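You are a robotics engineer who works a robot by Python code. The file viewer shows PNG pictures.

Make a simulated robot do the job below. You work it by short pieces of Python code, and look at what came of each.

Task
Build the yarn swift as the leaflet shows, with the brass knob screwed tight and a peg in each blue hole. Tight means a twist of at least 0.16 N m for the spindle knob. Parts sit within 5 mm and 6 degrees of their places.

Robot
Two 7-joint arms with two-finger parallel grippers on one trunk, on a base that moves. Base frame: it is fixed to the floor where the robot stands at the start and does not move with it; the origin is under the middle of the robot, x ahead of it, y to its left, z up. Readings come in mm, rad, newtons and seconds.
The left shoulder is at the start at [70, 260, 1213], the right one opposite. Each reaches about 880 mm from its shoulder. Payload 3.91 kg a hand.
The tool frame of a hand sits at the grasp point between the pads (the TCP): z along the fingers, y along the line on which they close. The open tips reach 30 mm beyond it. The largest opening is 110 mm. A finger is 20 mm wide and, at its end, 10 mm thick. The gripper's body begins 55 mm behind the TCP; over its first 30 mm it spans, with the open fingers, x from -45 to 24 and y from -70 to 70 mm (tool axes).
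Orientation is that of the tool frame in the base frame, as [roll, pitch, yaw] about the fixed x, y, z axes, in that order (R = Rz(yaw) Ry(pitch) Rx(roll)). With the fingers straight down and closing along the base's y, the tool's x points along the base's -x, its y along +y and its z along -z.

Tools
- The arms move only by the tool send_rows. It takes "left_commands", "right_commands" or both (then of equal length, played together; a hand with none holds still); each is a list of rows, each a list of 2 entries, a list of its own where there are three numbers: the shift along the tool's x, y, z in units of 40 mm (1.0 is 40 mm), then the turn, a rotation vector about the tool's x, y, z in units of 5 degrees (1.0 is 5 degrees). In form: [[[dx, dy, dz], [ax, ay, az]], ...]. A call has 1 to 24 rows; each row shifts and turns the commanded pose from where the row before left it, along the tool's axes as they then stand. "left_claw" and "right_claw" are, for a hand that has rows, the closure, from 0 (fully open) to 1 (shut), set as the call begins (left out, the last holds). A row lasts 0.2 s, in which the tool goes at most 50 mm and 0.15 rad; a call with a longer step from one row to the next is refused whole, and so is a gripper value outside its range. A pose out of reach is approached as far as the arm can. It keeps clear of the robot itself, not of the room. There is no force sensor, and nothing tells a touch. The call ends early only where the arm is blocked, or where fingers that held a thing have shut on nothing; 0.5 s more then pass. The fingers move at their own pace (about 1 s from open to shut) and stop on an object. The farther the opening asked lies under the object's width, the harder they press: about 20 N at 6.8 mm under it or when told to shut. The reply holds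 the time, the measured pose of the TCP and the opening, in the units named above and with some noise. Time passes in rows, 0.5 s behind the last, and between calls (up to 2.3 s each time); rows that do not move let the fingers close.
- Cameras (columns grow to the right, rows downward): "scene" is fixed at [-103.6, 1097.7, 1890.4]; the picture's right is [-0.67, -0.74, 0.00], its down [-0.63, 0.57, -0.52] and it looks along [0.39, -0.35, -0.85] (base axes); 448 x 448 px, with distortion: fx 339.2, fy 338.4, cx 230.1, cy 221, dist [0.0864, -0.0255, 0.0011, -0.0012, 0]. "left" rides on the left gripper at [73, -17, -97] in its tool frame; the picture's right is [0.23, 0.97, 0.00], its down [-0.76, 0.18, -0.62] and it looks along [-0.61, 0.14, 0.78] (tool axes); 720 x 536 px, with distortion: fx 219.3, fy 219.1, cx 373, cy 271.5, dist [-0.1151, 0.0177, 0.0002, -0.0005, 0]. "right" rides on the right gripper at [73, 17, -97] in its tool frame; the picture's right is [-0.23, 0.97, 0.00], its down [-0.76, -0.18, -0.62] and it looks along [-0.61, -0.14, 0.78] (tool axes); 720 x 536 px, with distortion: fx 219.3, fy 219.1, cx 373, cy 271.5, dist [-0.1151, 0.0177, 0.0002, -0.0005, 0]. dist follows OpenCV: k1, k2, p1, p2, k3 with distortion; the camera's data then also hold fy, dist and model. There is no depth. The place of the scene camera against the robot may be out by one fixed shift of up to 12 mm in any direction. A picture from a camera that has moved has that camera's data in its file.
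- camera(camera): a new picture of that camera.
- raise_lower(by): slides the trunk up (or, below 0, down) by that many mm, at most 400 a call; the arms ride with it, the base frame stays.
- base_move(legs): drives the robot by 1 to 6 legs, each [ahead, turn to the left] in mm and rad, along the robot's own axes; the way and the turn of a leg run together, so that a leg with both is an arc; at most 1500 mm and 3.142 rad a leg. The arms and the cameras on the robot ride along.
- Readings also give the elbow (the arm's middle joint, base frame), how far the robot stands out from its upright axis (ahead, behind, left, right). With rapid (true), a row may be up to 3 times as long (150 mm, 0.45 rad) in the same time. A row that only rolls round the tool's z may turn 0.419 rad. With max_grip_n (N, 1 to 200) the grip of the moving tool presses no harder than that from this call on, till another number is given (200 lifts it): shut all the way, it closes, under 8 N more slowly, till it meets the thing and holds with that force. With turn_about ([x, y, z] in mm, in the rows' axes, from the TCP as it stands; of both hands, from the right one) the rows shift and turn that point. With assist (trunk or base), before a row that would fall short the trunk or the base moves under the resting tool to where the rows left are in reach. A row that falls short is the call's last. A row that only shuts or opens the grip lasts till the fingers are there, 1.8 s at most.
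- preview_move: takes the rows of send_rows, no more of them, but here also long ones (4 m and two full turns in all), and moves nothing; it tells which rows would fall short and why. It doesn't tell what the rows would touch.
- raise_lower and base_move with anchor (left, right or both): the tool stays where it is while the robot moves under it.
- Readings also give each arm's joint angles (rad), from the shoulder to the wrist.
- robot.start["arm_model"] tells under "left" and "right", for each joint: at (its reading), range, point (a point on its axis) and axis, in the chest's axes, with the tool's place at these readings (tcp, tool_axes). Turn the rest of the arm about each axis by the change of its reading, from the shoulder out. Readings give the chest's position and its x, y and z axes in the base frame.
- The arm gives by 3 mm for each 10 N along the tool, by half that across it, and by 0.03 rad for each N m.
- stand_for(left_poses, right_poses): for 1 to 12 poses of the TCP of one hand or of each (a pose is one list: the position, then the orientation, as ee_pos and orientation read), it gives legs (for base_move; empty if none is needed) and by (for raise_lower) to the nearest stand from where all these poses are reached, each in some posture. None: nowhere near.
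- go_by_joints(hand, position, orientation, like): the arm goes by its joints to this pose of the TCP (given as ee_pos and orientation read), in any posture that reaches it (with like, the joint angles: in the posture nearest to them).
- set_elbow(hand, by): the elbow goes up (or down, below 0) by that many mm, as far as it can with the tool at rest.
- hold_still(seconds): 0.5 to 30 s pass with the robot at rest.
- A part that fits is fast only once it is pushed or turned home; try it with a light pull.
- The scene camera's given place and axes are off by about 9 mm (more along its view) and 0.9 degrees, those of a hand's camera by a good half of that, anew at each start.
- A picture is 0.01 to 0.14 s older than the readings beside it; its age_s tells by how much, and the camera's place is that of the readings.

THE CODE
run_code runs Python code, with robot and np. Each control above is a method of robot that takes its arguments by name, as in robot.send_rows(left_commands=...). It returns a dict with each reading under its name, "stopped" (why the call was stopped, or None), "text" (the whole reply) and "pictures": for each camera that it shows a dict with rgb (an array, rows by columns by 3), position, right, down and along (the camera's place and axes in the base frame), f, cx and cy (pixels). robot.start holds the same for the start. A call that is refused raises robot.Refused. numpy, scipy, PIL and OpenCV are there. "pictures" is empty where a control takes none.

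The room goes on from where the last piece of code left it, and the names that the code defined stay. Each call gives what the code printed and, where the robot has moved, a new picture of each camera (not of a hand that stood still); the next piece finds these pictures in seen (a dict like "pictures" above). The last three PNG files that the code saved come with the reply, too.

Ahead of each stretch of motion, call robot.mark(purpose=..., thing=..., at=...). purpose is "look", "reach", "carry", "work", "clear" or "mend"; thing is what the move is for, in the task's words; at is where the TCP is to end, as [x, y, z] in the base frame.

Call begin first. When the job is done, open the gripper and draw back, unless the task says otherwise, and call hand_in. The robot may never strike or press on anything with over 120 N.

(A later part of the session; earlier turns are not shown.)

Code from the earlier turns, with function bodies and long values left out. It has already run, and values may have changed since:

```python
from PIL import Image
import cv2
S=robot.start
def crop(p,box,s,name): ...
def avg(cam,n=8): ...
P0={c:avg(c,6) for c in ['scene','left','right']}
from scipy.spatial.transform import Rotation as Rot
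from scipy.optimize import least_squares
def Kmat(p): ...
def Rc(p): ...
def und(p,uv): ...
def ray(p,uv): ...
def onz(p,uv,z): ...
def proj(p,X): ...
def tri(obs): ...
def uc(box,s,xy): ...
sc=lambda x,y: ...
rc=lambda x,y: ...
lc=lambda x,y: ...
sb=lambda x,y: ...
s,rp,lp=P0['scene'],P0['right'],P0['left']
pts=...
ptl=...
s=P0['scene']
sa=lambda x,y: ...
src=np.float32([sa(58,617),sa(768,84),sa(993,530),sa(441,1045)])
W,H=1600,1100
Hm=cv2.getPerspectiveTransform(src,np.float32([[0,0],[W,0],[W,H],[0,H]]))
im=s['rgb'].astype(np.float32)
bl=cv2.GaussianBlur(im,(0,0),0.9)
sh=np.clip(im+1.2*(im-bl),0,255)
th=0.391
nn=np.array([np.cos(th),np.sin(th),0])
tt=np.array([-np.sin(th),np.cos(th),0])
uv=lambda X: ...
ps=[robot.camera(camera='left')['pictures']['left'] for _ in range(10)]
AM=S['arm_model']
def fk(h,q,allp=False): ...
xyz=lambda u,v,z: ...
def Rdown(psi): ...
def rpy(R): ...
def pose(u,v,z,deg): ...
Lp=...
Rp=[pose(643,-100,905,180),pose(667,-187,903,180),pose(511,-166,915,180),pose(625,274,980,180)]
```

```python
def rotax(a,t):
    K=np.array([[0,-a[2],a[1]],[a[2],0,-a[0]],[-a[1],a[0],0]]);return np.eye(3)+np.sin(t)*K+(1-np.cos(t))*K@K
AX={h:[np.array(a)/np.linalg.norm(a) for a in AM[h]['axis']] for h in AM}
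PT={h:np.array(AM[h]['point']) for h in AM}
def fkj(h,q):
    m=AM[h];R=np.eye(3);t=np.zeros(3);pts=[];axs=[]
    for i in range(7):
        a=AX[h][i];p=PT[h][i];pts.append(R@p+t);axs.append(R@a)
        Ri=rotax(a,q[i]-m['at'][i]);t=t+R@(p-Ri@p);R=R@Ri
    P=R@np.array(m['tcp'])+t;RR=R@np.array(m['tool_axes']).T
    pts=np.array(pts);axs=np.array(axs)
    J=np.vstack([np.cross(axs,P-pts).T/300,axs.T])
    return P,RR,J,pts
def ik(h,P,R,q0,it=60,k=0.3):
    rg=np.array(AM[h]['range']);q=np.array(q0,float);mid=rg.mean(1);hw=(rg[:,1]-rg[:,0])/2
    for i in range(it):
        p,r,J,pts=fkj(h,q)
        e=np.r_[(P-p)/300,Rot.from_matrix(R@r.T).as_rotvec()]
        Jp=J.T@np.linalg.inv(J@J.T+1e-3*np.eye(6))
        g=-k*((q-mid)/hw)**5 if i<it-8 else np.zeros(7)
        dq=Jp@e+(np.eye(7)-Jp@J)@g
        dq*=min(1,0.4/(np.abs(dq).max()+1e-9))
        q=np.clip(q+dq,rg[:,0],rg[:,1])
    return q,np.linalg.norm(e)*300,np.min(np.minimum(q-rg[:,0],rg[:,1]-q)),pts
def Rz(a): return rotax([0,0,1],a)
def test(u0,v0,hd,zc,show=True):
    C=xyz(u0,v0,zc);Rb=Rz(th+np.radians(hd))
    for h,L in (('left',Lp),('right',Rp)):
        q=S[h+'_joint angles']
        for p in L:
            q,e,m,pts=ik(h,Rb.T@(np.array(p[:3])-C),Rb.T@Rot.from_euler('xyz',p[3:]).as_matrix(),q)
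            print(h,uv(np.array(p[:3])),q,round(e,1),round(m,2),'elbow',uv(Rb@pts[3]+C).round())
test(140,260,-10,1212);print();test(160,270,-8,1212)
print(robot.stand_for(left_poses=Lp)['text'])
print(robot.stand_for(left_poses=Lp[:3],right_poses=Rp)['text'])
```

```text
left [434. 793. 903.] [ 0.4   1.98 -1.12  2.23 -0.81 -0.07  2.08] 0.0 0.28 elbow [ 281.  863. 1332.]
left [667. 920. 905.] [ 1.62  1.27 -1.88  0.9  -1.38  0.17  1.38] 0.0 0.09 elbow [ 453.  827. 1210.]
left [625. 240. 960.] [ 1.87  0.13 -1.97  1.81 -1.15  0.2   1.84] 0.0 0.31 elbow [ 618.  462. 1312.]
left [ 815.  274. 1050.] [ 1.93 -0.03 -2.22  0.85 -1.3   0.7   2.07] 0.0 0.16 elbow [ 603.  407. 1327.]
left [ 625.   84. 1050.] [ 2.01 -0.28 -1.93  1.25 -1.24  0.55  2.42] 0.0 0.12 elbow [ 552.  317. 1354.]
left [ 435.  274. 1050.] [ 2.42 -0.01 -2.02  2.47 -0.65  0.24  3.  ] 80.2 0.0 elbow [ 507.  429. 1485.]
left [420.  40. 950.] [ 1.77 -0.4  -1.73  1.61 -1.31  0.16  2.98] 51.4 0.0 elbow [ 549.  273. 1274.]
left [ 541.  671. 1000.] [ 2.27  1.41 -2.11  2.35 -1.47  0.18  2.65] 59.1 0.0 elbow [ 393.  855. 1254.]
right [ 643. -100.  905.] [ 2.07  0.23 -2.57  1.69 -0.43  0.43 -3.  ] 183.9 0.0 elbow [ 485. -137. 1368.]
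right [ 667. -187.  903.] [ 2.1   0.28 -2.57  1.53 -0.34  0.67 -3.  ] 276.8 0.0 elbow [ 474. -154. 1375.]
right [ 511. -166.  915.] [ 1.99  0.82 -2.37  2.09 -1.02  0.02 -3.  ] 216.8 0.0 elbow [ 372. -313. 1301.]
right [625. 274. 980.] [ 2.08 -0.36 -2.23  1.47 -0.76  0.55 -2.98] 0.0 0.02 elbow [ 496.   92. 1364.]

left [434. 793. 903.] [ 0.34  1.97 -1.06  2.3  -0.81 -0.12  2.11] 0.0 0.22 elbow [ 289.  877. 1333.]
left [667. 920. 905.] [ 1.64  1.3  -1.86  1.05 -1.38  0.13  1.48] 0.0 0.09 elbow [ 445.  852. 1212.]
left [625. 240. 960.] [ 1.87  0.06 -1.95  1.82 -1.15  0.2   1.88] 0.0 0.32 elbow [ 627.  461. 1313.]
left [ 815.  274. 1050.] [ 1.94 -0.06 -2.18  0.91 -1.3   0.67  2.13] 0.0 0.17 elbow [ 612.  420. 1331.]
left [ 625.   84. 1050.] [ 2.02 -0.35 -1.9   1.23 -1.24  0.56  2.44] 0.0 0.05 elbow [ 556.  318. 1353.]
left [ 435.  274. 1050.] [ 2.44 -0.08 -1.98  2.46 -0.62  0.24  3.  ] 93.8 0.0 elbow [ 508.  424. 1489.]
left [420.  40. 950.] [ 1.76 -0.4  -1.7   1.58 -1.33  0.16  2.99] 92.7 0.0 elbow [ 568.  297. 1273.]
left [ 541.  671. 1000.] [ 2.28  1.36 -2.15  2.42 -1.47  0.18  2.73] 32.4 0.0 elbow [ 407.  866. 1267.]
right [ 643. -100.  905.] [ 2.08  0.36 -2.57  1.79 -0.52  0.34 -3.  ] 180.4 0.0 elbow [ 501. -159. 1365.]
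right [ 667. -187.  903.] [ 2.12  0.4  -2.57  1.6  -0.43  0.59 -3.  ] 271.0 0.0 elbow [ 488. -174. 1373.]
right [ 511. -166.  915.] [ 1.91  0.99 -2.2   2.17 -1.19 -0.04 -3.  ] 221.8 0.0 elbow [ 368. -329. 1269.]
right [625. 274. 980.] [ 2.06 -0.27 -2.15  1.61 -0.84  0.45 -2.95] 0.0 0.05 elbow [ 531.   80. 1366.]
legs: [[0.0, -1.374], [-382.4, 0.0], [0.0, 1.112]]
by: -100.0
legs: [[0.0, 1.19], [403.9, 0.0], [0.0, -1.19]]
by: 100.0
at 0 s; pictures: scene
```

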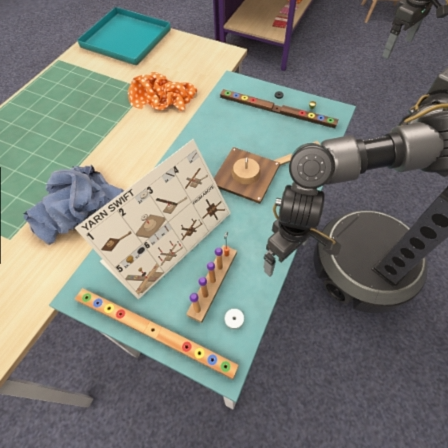

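```python
Lp=[pose(434,793,903,100),pose(667,920,905,180),pose(640,880,1080,170),pose(625,240,960,90),pose(815,274,1050,0),pose(625,84,1050,0),pose(435,274,1050,0),pose(625,464,1050,0),pose(433,48,950,0),pose(541,671,1000,60),pose(541,820,1000,60),pose(541,620,930,60)]
Rp=[pose(643,-100,905,0),pose(667,-187,903,0),pose(511,-166,915,90),pose(625,274,950,0),pose(625,274,1020,0)]
import itertools,time
def score(u0,v0,hd,zc):
    C=xyz(u0,v0,zc);Rb=Rz(th+np.radians(hd));out=[]
    for h,L in (('left',Lp),('right',Rp)):
        q=[1.6,0.8,-1.8,1.6,-1.1,0.2,1.0 if h=='left' else 0]
        for p in L:
            q2,e,m,pts=ik(h,Rb.T@(np.array(p[:3])-C),Rb.T@Rot.from_euler('xyz',p[3:]).as_matrix(),q,it=30,k=0.15)
            out.append(m if e<1 else -e/100)
    return np.array(out)
t0=time.time();res=[]
for u0,v0,hd,zc in itertools.product([100,140],[220,270,320],[-10,-22],[1212]):
    o=score(u0,v0,hd,zc);print(u0,v0,hd,zc,o.min().round(2),o)
print(time.time()-t0)
```

```text
100 220 -10 1212 -1.56 [ 0.23 -0.13 -0.53  0.28  0.04  0.21  0.02  0.15  0.06 -0.52 -1.56  0.04  0.26  0.24  0.25 -0.42 -0.38]
100 220 -22 1212 -2.07 [ 0.41  0.19 -1.73  0.25  0.16  0.29 -0.86  0.    0.25  0.22  0.34  0.01  0.25  0.25  0.32 -2.07 -1.92]
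100 270 -10 1212 -1.42 [ 0.18  0.11 -0.46  0.28 -0.6   0.04  0.15  0.2  -0.31 -0.14 -1.42  0.09  0.25  0.23  0.24  0.08  0.09]
100 270 -22 1212 -3.5 [ 0.33  0.05 -3.5   0.27  0.17  0.28 -0.23  0.08  0.15 -0.14  0.33 -0.23  0.25  0.22  0.32 -1.35 -1.26]
100 320 -10 1212 -1.29 [ 0.1   0.11 -0.31  0.27 -1.29 -0.87  0.3   0.23 -1.04  0.02 -1.06  0.15  0.24  0.22  0.23  0.22  0.22]
100 320 -22 1212 -5.22 [ 0.17  0.05 -5.22  0.27  0.19  0.21  0.1   0.14  0.04 -1.27  0.3  -0.04  0.24 -0.28  0.33 -0.59 -0.54]
140 220 -10 1212 -1.11 [ 0.32  0.11 -0.98  0.29  0.2   0.24 -0.4   0.15  0.01 -1.11 -0.52  0.    0.27  0.25  0.23 -0.02  0.01]
140 220 -22 1212 -2.7 [ 0.32  0.05 -2.7   0.26  0.18  0.31 -1.33  0.    0.18  0.19  0.38  0.1   0.28  0.25  0.3  -1.56 -1.46]
140 270 -10 1212 -1.08 [ 0.25  0.09 -1.07  0.3   0.22  0.08  0.06  0.2  -0.5  -0.39 -1.08  0.07  0.25  0.24  0.21  0.14  0.15]
140 270 -22 1212 -3.68 [ 0.26  0.09 -3.68  0.28  0.19  0.3  -0.63  0.08  0.09  0.05  0.37 -0.18  0.27  0.24  0.3  -0.8  -0.73]
140 320 -10 1212 -1.44 [ 0.1   0.08 -0.92  0.29  0.07 -0.57  0.21  0.24 -1.17 -0.02 -1.44  0.06  0.24  0.23  0.2   0.27  0.27]
140 320 -22 1212 -4.96 [ 0.1   0.1  -4.96  0.28  0.2   0.23  0.03  0.16 -0.05 -1.16  0.33 -0.4   0.26  0.24  0.3  -0.04  0.  ]
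1.2309753894805908
at 0 s; pictures: none, as the robot has not moved
```

```python
def dav(R,a1,a2,a3,q0,rg):
    # R=Rot(a1,t1)Rot(a2,t2)Rot(a3,t3) (batch); both solutions
    A=a1@a3-(a1@a2)*(a2@a3);B=a1@np.cross(a2,a3);c=np.einsum('i,nij,j->n',a1,R,a3)-(a1@a2)*(a2@a3)
    ph=np.arctan2(B,A);d=np.arccos(np.clip(c/np.hypot(A,B),-1,1));out=[]
    def ang(a,x,y):
        x=x-np.outer(x@a,a);y=y-np.outer(y@a,a);return np.arctan2(np.cross(x,y)@a,(x*y).sum(1))
    for sg in(1,-1):
        t2=ph+sg*d;R2=Rot.from_rotvec(np.outer(t2,a2)).as_matrix()
        t1=ang(a1,R2@a3,R@a3)
        t3=ang(a3,np.einsum('nji,j->ni',R,a1),np.einsum('nji,j->ni',R2,a1))
        q=np.c_[t1,t2,t3]+q0;mid=rg.mean(1);out.append((q-mid+np.pi)%(2*np.pi)-np.pi+mid)
    return out
TAB={}
for h in AM:
    es=np.linspace(0.2,2.7,200);W=np.array([PT[h][3]+rotax(AX[h][3],e-AM[h]['at'][3])@(PT[h][5]-PT[h][3])-PT[h][1] for e in es]);TAB[h]=(es,np.linalg.norm(W,axis=1))
def ika(h,P,R,use7=True):
    m=AM[h];rg=np.array(m['range']);at=np.array(m['at']);R0=np.array(m['tool_axes']).T
    w=P+R@R0.T@(PT[h][5]-m['tcp'])-PT[h][1];d=np.linalg.norm(w);es,ds=TAB[h]
    if d>ds[0]: return -(d-ds[0])/100-0.01,None
    e=np.interp(-d,-ds,es);R4=rotax(AX[h][3],e-at[3]);w0=PT[h][3]+R4@(PT[h][5]-PT[h][3])-PT[h][1]
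    Ra=Rot.align_vectors([w],[w0])[0].as_matrix()
    Rs=Rot.from_rotvec(np.outer(np.linspace(-np.pi,np.pi,120),w/d)).as_matrix()@Ra
    Rw=np.transpose(Rs@R4,(0,2,1))@R@R0.T;best=(-9,None)
    for a in dav(Rs,*AX[h][:3],at[:3],rg[:3]):
        for b in dav(Rw,*AX[h][4:],at[4:],rg[4:]):
            q=np.c_[a,np.full(len(a),e),b];mg=np.minimum(q-rg[:,0],rg[:,1]-q)[:,:7 if use7 else 6].min(1)
            mg[q[:,2]>0.3]=-8
            i=mg.argmax()
            if mg[i]>best[0]:best=(mg[i],q[i])
    return best
for z in (-380,-310,-230,-160):
    print('z',z,'cols y',list(range(-200,901,100)))
    for x in range(700,99,-100):
        print(x,np.array([max(ika('left',np.array([x,y,z]),Rdown(0),False)[0],-1) for y in range(-200,901,100)]))
```

```text
z -380 cols y [-200, -100, 0, 100, 200, 300, 400, 500, 600, 700, 800, 900]
700 [-1.   -1.   -0.65 -0.35 -0.19 -0.17 -0.31 -0.58 -0.99 -1.   -1.   -1.  ]
600 [-0.85 -0.26  0.2   0.41  0.41  0.4   0.4   0.39 -0.16 -0.73 -1.   -1.  ]
500 [-0.16  0.11  0.31  0.43  0.43  0.42  0.4   0.42  0.4  -0.02 -0.74 -1.  ]
400 [-0.09  0.13  0.31  0.42  0.39  0.38  0.37  0.36  0.4   0.39 -0.19 -1.  ]
300 [-0.09  0.07  0.23  0.2   0.06  0.05  0.16  0.34  0.36  0.32  0.42 -0.64]
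200 [-0.12 -0.05  0.06 -0.04 -0.19 -0.19 -0.08  0.17  0.5   0.8   0.63 -0.38]
100 [-0.14 -0.17 -0.15 -0.16 -0.19 -0.19 -0.19  0.07  0.41  0.73  0.86 -0.26]
z -310 cols y [-200, -100, 0, 100, 200, 300, 400, 500, 600, 700, 800, 900]
700 [-1.   -0.93 -0.5  -0.19 -0.02  0.25 -0.14 -0.43 -0.84 -1.   -1.   -1.  ]
600 [-0.7  -0.1   0.22  0.38  0.39  0.38  0.35  0.32  0.33 -0.57 -1.   -1.  ]
500 [-0.21  0.12  0.32  0.43  0.42  0.38  0.34  0.32  0.3   0.27 -0.59 -1.  ]
400 [-0.08  0.13  0.31  0.39  0.27  0.26  0.31  0.23  0.25  0.21 -0.02 -0.88]
300 [-0.12  0.07  0.23  0.06 -0.09 -0.11  0.02  0.26  0.57  0.65  0.24 -0.49]
200 [-0.21 -0.06  0.06 -0.19 -0.19 -0.19 -0.19  0.04  0.38  0.66  0.73 -0.22]
100 [-0.34 -0.24 -0.19 -0.19 -0.19 -0.19 -0.19 -0.08  0.29  0.56  0.69 -0.1 ]
z -230 cols y [-200, -100, 0, 100, 200, 300, 400, 500, 600, 700, 800, 900]
700 [-1.   -0.85 -0.41 -0.09  0.19  0.18 -0.05 -0.33 -0.75 -1.   -1.   -1.  ]
600 [-0.61 -0.03  0.23  0.36  0.36  0.33  0.29  0.23  0.15 -0.48 -1.   -1.  ]
500 [-0.17  0.13  0.34  0.43  0.39  0.33  0.27  0.2   0.2   0.13 -0.49 -1.  ]
400 [-0.08  0.15  0.34  0.32  0.19  0.18  0.21  0.39  0.47  0.44  0.07 -0.79]
300 [-0.11  0.09  0.24 -0.03 -0.19 -0.19 -0.07  0.18  0.5   0.55  0.55 -0.39]
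200 [-0.23 -0.05  0.01 -0.19 -0.19 -0.19 -0.19 -0.05  0.31  0.51  0.59 -0.12]
100 [-0.39 -0.27 -0.2  -0.19 -0.19 -0.19 -0.19 -0.18  0.22  0.38  0.53  0.28]
z -160 cols y [-200, -100, 0, 100, 200, 300, 400, 500, 600, 700, 800, 900]
700 [-1.   -0.84 -0.4  -0.09  0.11  0.1  -0.04 -0.33 -0.74 -1.   -1.   -1.  ]
600 [-0.6  -0.04  0.22  0.35  0.32  0.27  0.21  0.15  0.05 -0.47 -1.   -1.  ]
500 [-0.18  0.12  0.34  0.45  0.4   0.31  0.21  0.13  0.25  0.15 -0.49 -1.  ]
400 [-0.08  0.16  0.36  0.31  0.19  0.18  0.17  0.36  0.38  0.4   0.14 -0.79]
300 [-0.1   0.12  0.23 -0.03 -0.19 -0.19 -0.07  0.18  0.42  0.43  0.47 -0.39]
200 [-0.21 -0.02  0.01 -0.19 -0.19 -0.19 -0.19 -0.06  0.3   0.39  0.47 -0.12]
100 [-0.38 -0.23 -0.14 -0.19 -0.19 -0.19 -0.19 -0.18  0.18  0.27  0.42  0.31]
at 0 s; pictures: none, as the robot has not moved
```

```python
def topview(p,z,x0,x1,y0,y1,res,Rw=np.eye(3),lim=1.0):
    xs=np.arange(x1,x0,-res);ys=np.arange(y1,y0,-res)
    X,Y=np.meshgrid(xs,ys,indexing='ij');P=np.c_[X.ravel(),Y.ravel(),np.full(X.size,z)]@Rw.T
    m=proj(p,P).reshape(len(xs),len(ys),2).astype(np.float32)
    m[((P-p['position'])@p['along']<1).reshape(X.shape)]=-5
    return np.clip(cv2.remap(np.asarray(p['rgb']).astype(np.float32),m[...,0],m[...,1],cv2.INTER_CUBIC),0,255).astype(np.uint8)
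ims=[]
for c in P0:
    im=topview(P0[c],0,-1300,1200,-700,1800,5).copy()
    for cx,cy in[(0,0),(-36,297)]:
        cv2.circle(im,(int((1800-cy)/5),int((1200-cx)/5)),168,(255,0,0),1);cv2.circle(im,(int((1800-cy)/5),int((1200-cx)/5)),57,(0,255,0),1)
    ims.append(im)
Image.fromarray(np.hstack(ims)).save('a.png')
# leaflet top corners
def leaf_top(px,B,Bk):
    d=(Bk-B);n_=np.cross(d,[0,0,1.]);o,r=ray(s,px);return o+r*((B-o)@n_)/(r@n_)
BR=xyz(604,458,873);BL=xyz(725,860,872)
f=lambda x:np.r_[proj(s,BR+xyz(x[0]*.957,-x[0]*.289,x[1]))[0]-sa(768,84),proj(s,BL+xyz(x[0]*.957,-x[0]*.289,x[1]))[0]-sa(58,617)]
r=least_squares(f,[100,250]);print(r.x,r.fun)
```

```text
[154.62 260.29] [-0.12  0.24  0.8  -0.9 ]
at 0 s; pictures: a.png
```

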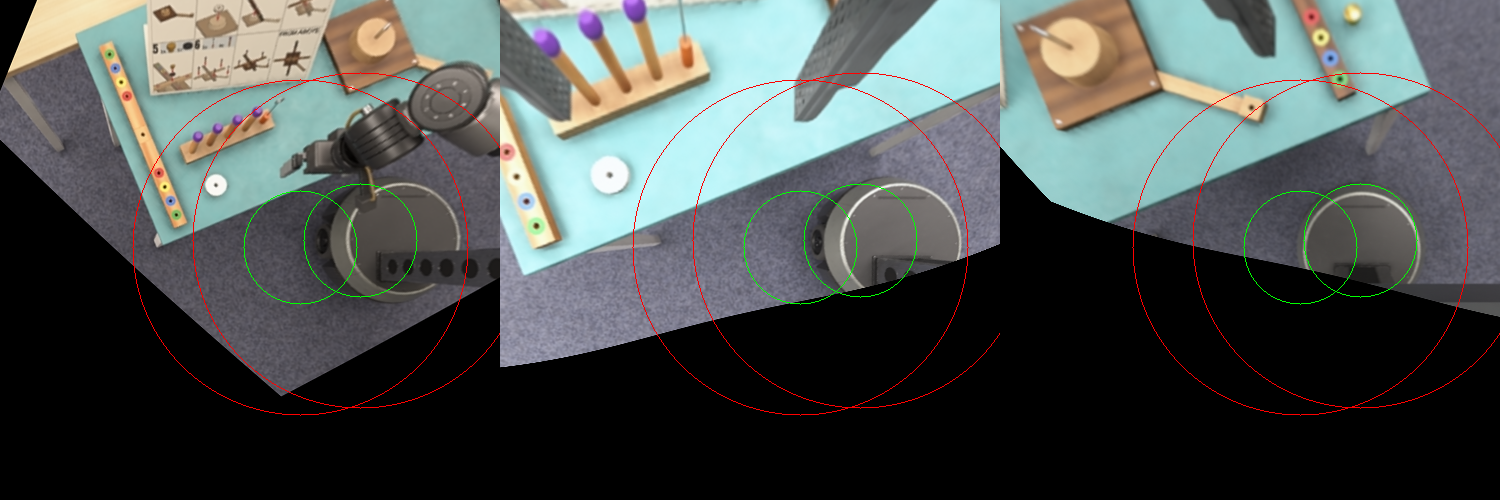

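```python
# nominal camera mounts in the tool frame
def nominal(h):
    p=S['pictures'][h];sg=-1 if h=='left' else 1
    t=np.array([73,17*sg,-97.]);a=np.array([-0.6076,-0.1418*sg,0.7815]);a/=np.linalg.norm(a)
    r=np.array([-0.1418*sg,0.6076,0]);r/=np.linalg.norm(r);return t,np.array([r,np.cross(a,r),a]).T
NOM={h:nominal(h) for h in AM}
def campose(h,p):
    t,R=NOM[h];Rt=Rc(p)@R.T;return p['position']-Rt@t,Rt
last=S;LOG=[]
def cur(h): return np.array(last[h+'_ee_pos']),Rot.from_euler('xyz',last[h+'_orientation']).as_matrix()
CMD={h:(cur(h)[0],Rdown(np.pi)) for h in AM}
def show(r):
    print('t',r['time_s'],'stopped',r['stopped'])
    for h in AM:
        P,R=cur(h);print(h,'uv',uv(P),'psi',round(np.degrees(np.arctan2(R[1,0],R[0,0])-th),2),'zax',uv(R[:,2])*57.3,'open',r[h+'_opening'],'q',np.array(r[h+'_joint angles']),'cmd',uv(CMD[h][0]))
def densify(P0_,R0_,wps,rad=40):
    Ps=[np.array(P0_,float)]+[np.array(w[0],float) for w in wps];Rs=[R0_]+[w[1] for w in wps]
    D=[];Q=[]
    for i in range(len(wps)):
        rv=Rot.from_matrix(Rs[i].T@Rs[i+1]).as_rotvec();L=max(np.linalg.norm(Ps[i+1]-Ps[i]),np.linalg.norm(rv)*333,1e-6);n=max(2,int(L*2))
        t=np.arange(n)/n;D.append(Ps[i]+np.outer(t,Ps[i+1]-Ps[i]));Q.append((Rot.from_matrix(Rs[i])*Rot.from_rotvec(np.outer(t,rv))).as_quat())
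    D=np.vstack(D+[Ps[-1]]);Q=np.vstack(Q+[Rot.from_matrix(Rs[-1]).as_quat()])
    for i in range(1,len(Q)):
        if Q[i]@Q[i-1]<0:Q[i]*=-1
    k=min(int(rad*2),len(D)-2)
    if len(wps)>1 and k>0:
        def sm(A):
            B=np.vstack([2*A[0]-A[k:0:-1],A,2*A[-1]-A[-2:-k-2:-1]]);return np.array([np.convolve(B[:,j],np.ones(2*k+1)/(2*k+1),'valid') for j in range(A.shape[1])]).T
        D=sm(D);Q=sm(Q)
    return D,Rot.from_quat(Q)
def plan(h,wps,n=None,v=42,rad=40,start=None):
    P,R=start or CMD[h];D,Q=densify(P,R,wps,rad)
    ds=np.maximum(np.linalg.norm(np.diff(D,axis=0),axis=1),(Q[:-1].inv()*Q[1:]).magnitude()*333);sL=np.r_[0,np.cumsum(ds)]
    def prof(n):
        i=np.arange(n);w=np.minimum(1,np.minimum(i+1,n-i)/2.5);return w/w.sum()
    if n is None:
        n=1
        while prof(n).max()*sL[-1]>v:n+=1
    tt_=np.interp(np.cumsum(prof(n))*sL[-1],sL,np.arange(len(sL)));out=[]
    for x in tt_:
        i=min(int(x),len(sL)-2);f=x-i
        out.append((D[i]*(1-f)+D[i+1]*f,(Q[i]*Rot.from_rotvec(f*(Q[i].inv()*Q[i+1]).as_rotvec())).as_matrix()))
    return out
def torows(h,poses):
    P,R=CMD[h];rows=[]
    for P2,R2 in poses:
        rows.append([[float(a) for a in R.T@(P2-P)/40],[float(a) for a in Rot.from_matrix(R.T@R2).as_rotvec()/np.radians(5)]]);P,R=P2,R2
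    return rows
def run(left=None,right=None,lo=None,ro=None,quiet=False,**kw):
    global last
    pl={h:list(x) for h,x in(('left',left),('right',right)) if x is not None};N=max(len(x) for x in pl.values())
    for h in pl: pl[h]+=[pl[h][-1]]*(N-len(pl[h]))
    for i in range(0,N,24):
        a=dict(kw)
        for h,o in(('left',lo),('right',ro)):
            if h in pl:
                a[h+'_commands']=torows(h,pl[h][i:i+24])
                if o is not None:a[h+'_claw']=float(1-o/110)
        r=robot.send_rows(**a);last=r
        for h in pl: CMD[h]=pl[h][i:i+24][-1]
        LOG.append((dict(CMD),{k:v for k,v in r.items() if k!='pictures'}))
        if r['stopped']:
            print(r['text'])
            for h in pl: CMD[h]=cur(h)
            break
    if not quiet: show(r)
    return r
def prev(h,poses):
    st=max(1,int(np.ceil(len(poses)/24)));ps=poses[::-1][::st][::-1]
    print(robot.preview_move(**{h+'_commands':torows(h,ps)})['text'])
RD=lambda deg:Rdown(th+np.radians(deg))
W=lambda u,v,z,deg:(xyz(u,v,z),RD(deg))
def mark(p,thing,at): robot.mark(purpose=p,thing=thing,at=[float(a) for a in at])
PICS={'left':[P0['left']],'right':[P0['right']]}
for h in AM: PICS[h][0]['ee']=cur(h);PICS[h][0]['open']=110
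def snap(h,n=4):
    p=avg(h,n);p['ee']=cur(h);p['cmd']=CMD[h];p['open']=last[h+'_opening'];PICS[h].append(p)
    P,R=campose(h,p);print(h,'pic',len(PICS[h])-1,'cam-derived',uv(P),'psi',round(np.degrees(np.arctan2(R[1,0],R[0,0])-th),2),uv(R[:,2])*57.3);return p
pl=plan('left',[(np.array([270,570,1165.]),Rdown(np.radians(85)))]);print(len(pl));prev('left',pl)
mark('reach','white washer',xyz(434,793,903))
r=run(left=pl,lo=84);print(r['text'])
if not r['stopped']:
    C=xyz(85,285,0);a=float(np.arctan2(C[1],C[0]));d=float(np.hypot(*C[:2]));snap('left')
    last=robot.base_move(legs=[[0,a],[d,0],[0,float(th-np.radians(5)-a)]]);print(last['text'])
    for h in AM: CMD[h]=cur(h)
    show(last);snap('left');snap('right')
```

```text
15
every row is in reach
t 3.5 stopped None
left uv [ 469.91  425.2  1163.3 ] psi 62.45 zax [  0.28  -0.15 -57.3 ] open 83.9 q [ 0.28  2.36 -0.37  2.09 -1.15  0.64  0.3 ] cmd [ 466.86  424.08 1165.  ]
right uv [ 301.77  -96.06 1250.1 ] psi -202.37 zax [  0.01   0.03 -57.3 ] open 110.0 q [ 2.41 -0.   -1.42  1.88 -1.38  0.83 -2.67] cmd [ 301.52  -96.39 1250.2 ]
time_s: 3.5
left_ee_pos: [272.4, 572.2, 1163.3]
left_orientation: [3.136, 0.0, 1.481]
left_opening: 83.9
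left_joint angles: [0.283, 2.36, -0.368, 2.087, -1.15, 0.642, 0.304]
left_elbow: [24.6, 532.1, 1469.8]
right_ee_pos: [315.6, 26.2, 1250.1]
right_orientation: [3.141, 0.0, -3.141]
right_opening: 110.0
right_joint angles: [2.412, -0.002, -1.417, 1.88, -1.375, 0.834, -2.674]
right_elbow: [318.1, -227.5, 1497.5]
left joints allow a turn about the tool's z of: [3.316, -2.618]
trunk travel left (down, up): [-723.0, 217.0]
robot x, y, heading: [5.3, 2.9, -0.0]
stands out: [398.0, 284.0, 673.0, 323.0]
chest position: [0.5, 0.6, 1212.2]
chest axes: [[1.0, 0.0, -0.0001], [0.0, 1.0, -0.0003], [0.0001, 0.0003, 1.0]]
left pic 1 cam-derived [ 469.09  427.14 1162.43] psi 62.38 [  0.23  -0.08 -57.3 ]
time_s: 13.2
left_ee_pos: [56.6, 929.2, 1162.7]
left_orientation: [3.14, -0.003, 1.78]
left_opening: 83.9
left_joint angles: [0.281, 2.36, -0.367, 2.089, -1.152, 0.641, 0.309]
left_elbow: [-167.3, 819.6, 1474.8]
right_ee_pos: [260.0, 420.7, 1248.8]
right_orientation: [-3.141, 0.0, -2.845]
right_opening: 110.0
right_joint angles: [2.41, 0.0, -1.414, 1.883, -1.375, 0.834, -2.67]
right_elbow: [334.1, 177.6, 1500.3]
trunk travel left (down, up): [-723.0, 217.0]
robot x, y, heading: [-31.6, 301.5, 0.298]
stands out: [398.0, 284.0, 673.0, 323.0]
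chest position: [-34.6, 303.9, 1212.0]
chest axes: [[0.956, 0.2933, 0.0002], [-0.2933, 0.956, -0.0007], [-0.0004, 0.0006, 1.0]]
t 13.2 stopped None
left uv [ 406.46  837.5  1162.7 ] psi 79.58 zax [  0.12   0.15 -57.3 ] open 83.9 q [ 0.28  2.36 -0.37  2.09 -1.15  0.64  0.31] cmd [ 406.46  837.5  1162.7 ]
right uv [ 400.71  289.86 1248.8 ] psi -185.41 zax [ -0.    -0.03 -57.3 ] open 110.0 q [ 2.41  0.   -1.41  1.88 -1.38  0.83 -2.67] cmd [ 400.71  289.86 1248.8 ]
left pic 2 cam-derived [ 408.03  839.26 1161.45] psi 79.7 [  0.09   0.12 -57.3 ]
right pic 1 cam-derived [ 399.84  288.85 1248.91] psi -185.42 [ -0.1  -0.1 -57.3]
at 13 s; pictures: scene, right, left
```

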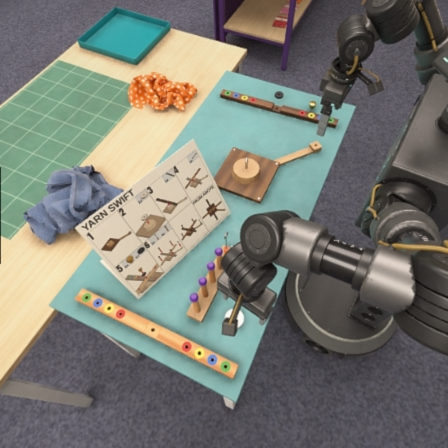

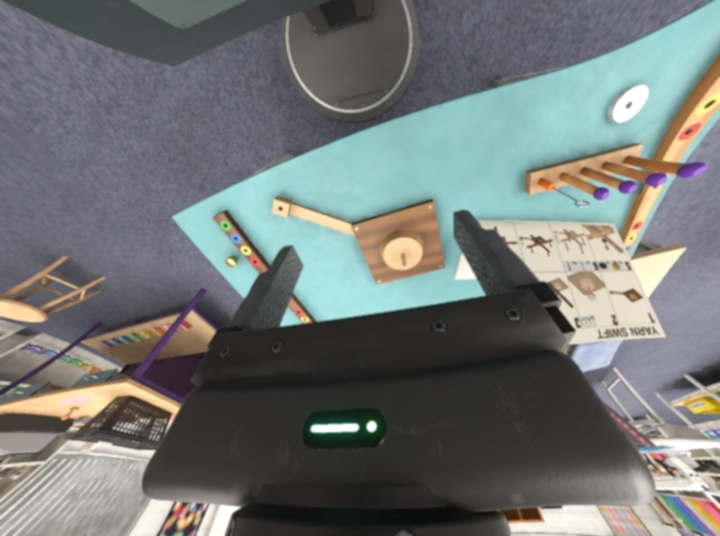

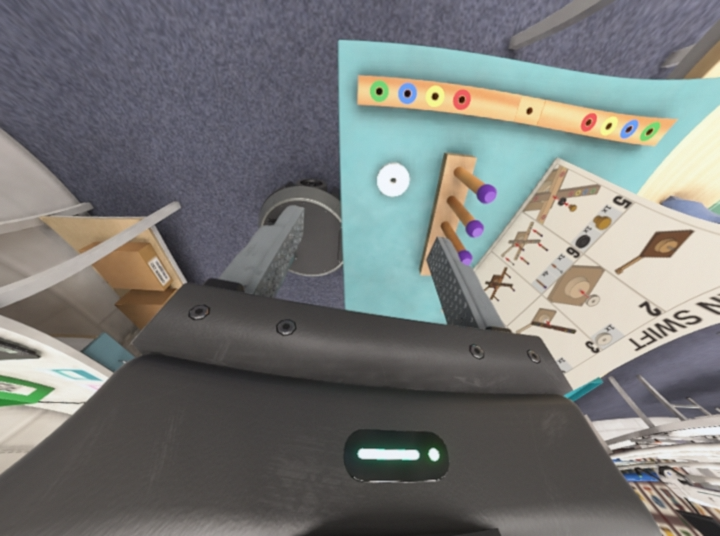

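```python
S1=avg('scene',12)
crop(PICS['left'][1],(0,0,720,400),2.2,'a.png')
crop(PICS['left'][2],(330,30,720,390),4,'b.png')
crop(PICS['right'][1],(160,60,720,350),3,'c.png')
```

```text
at 13 s; pictures: a.png, b.png, c.png
```

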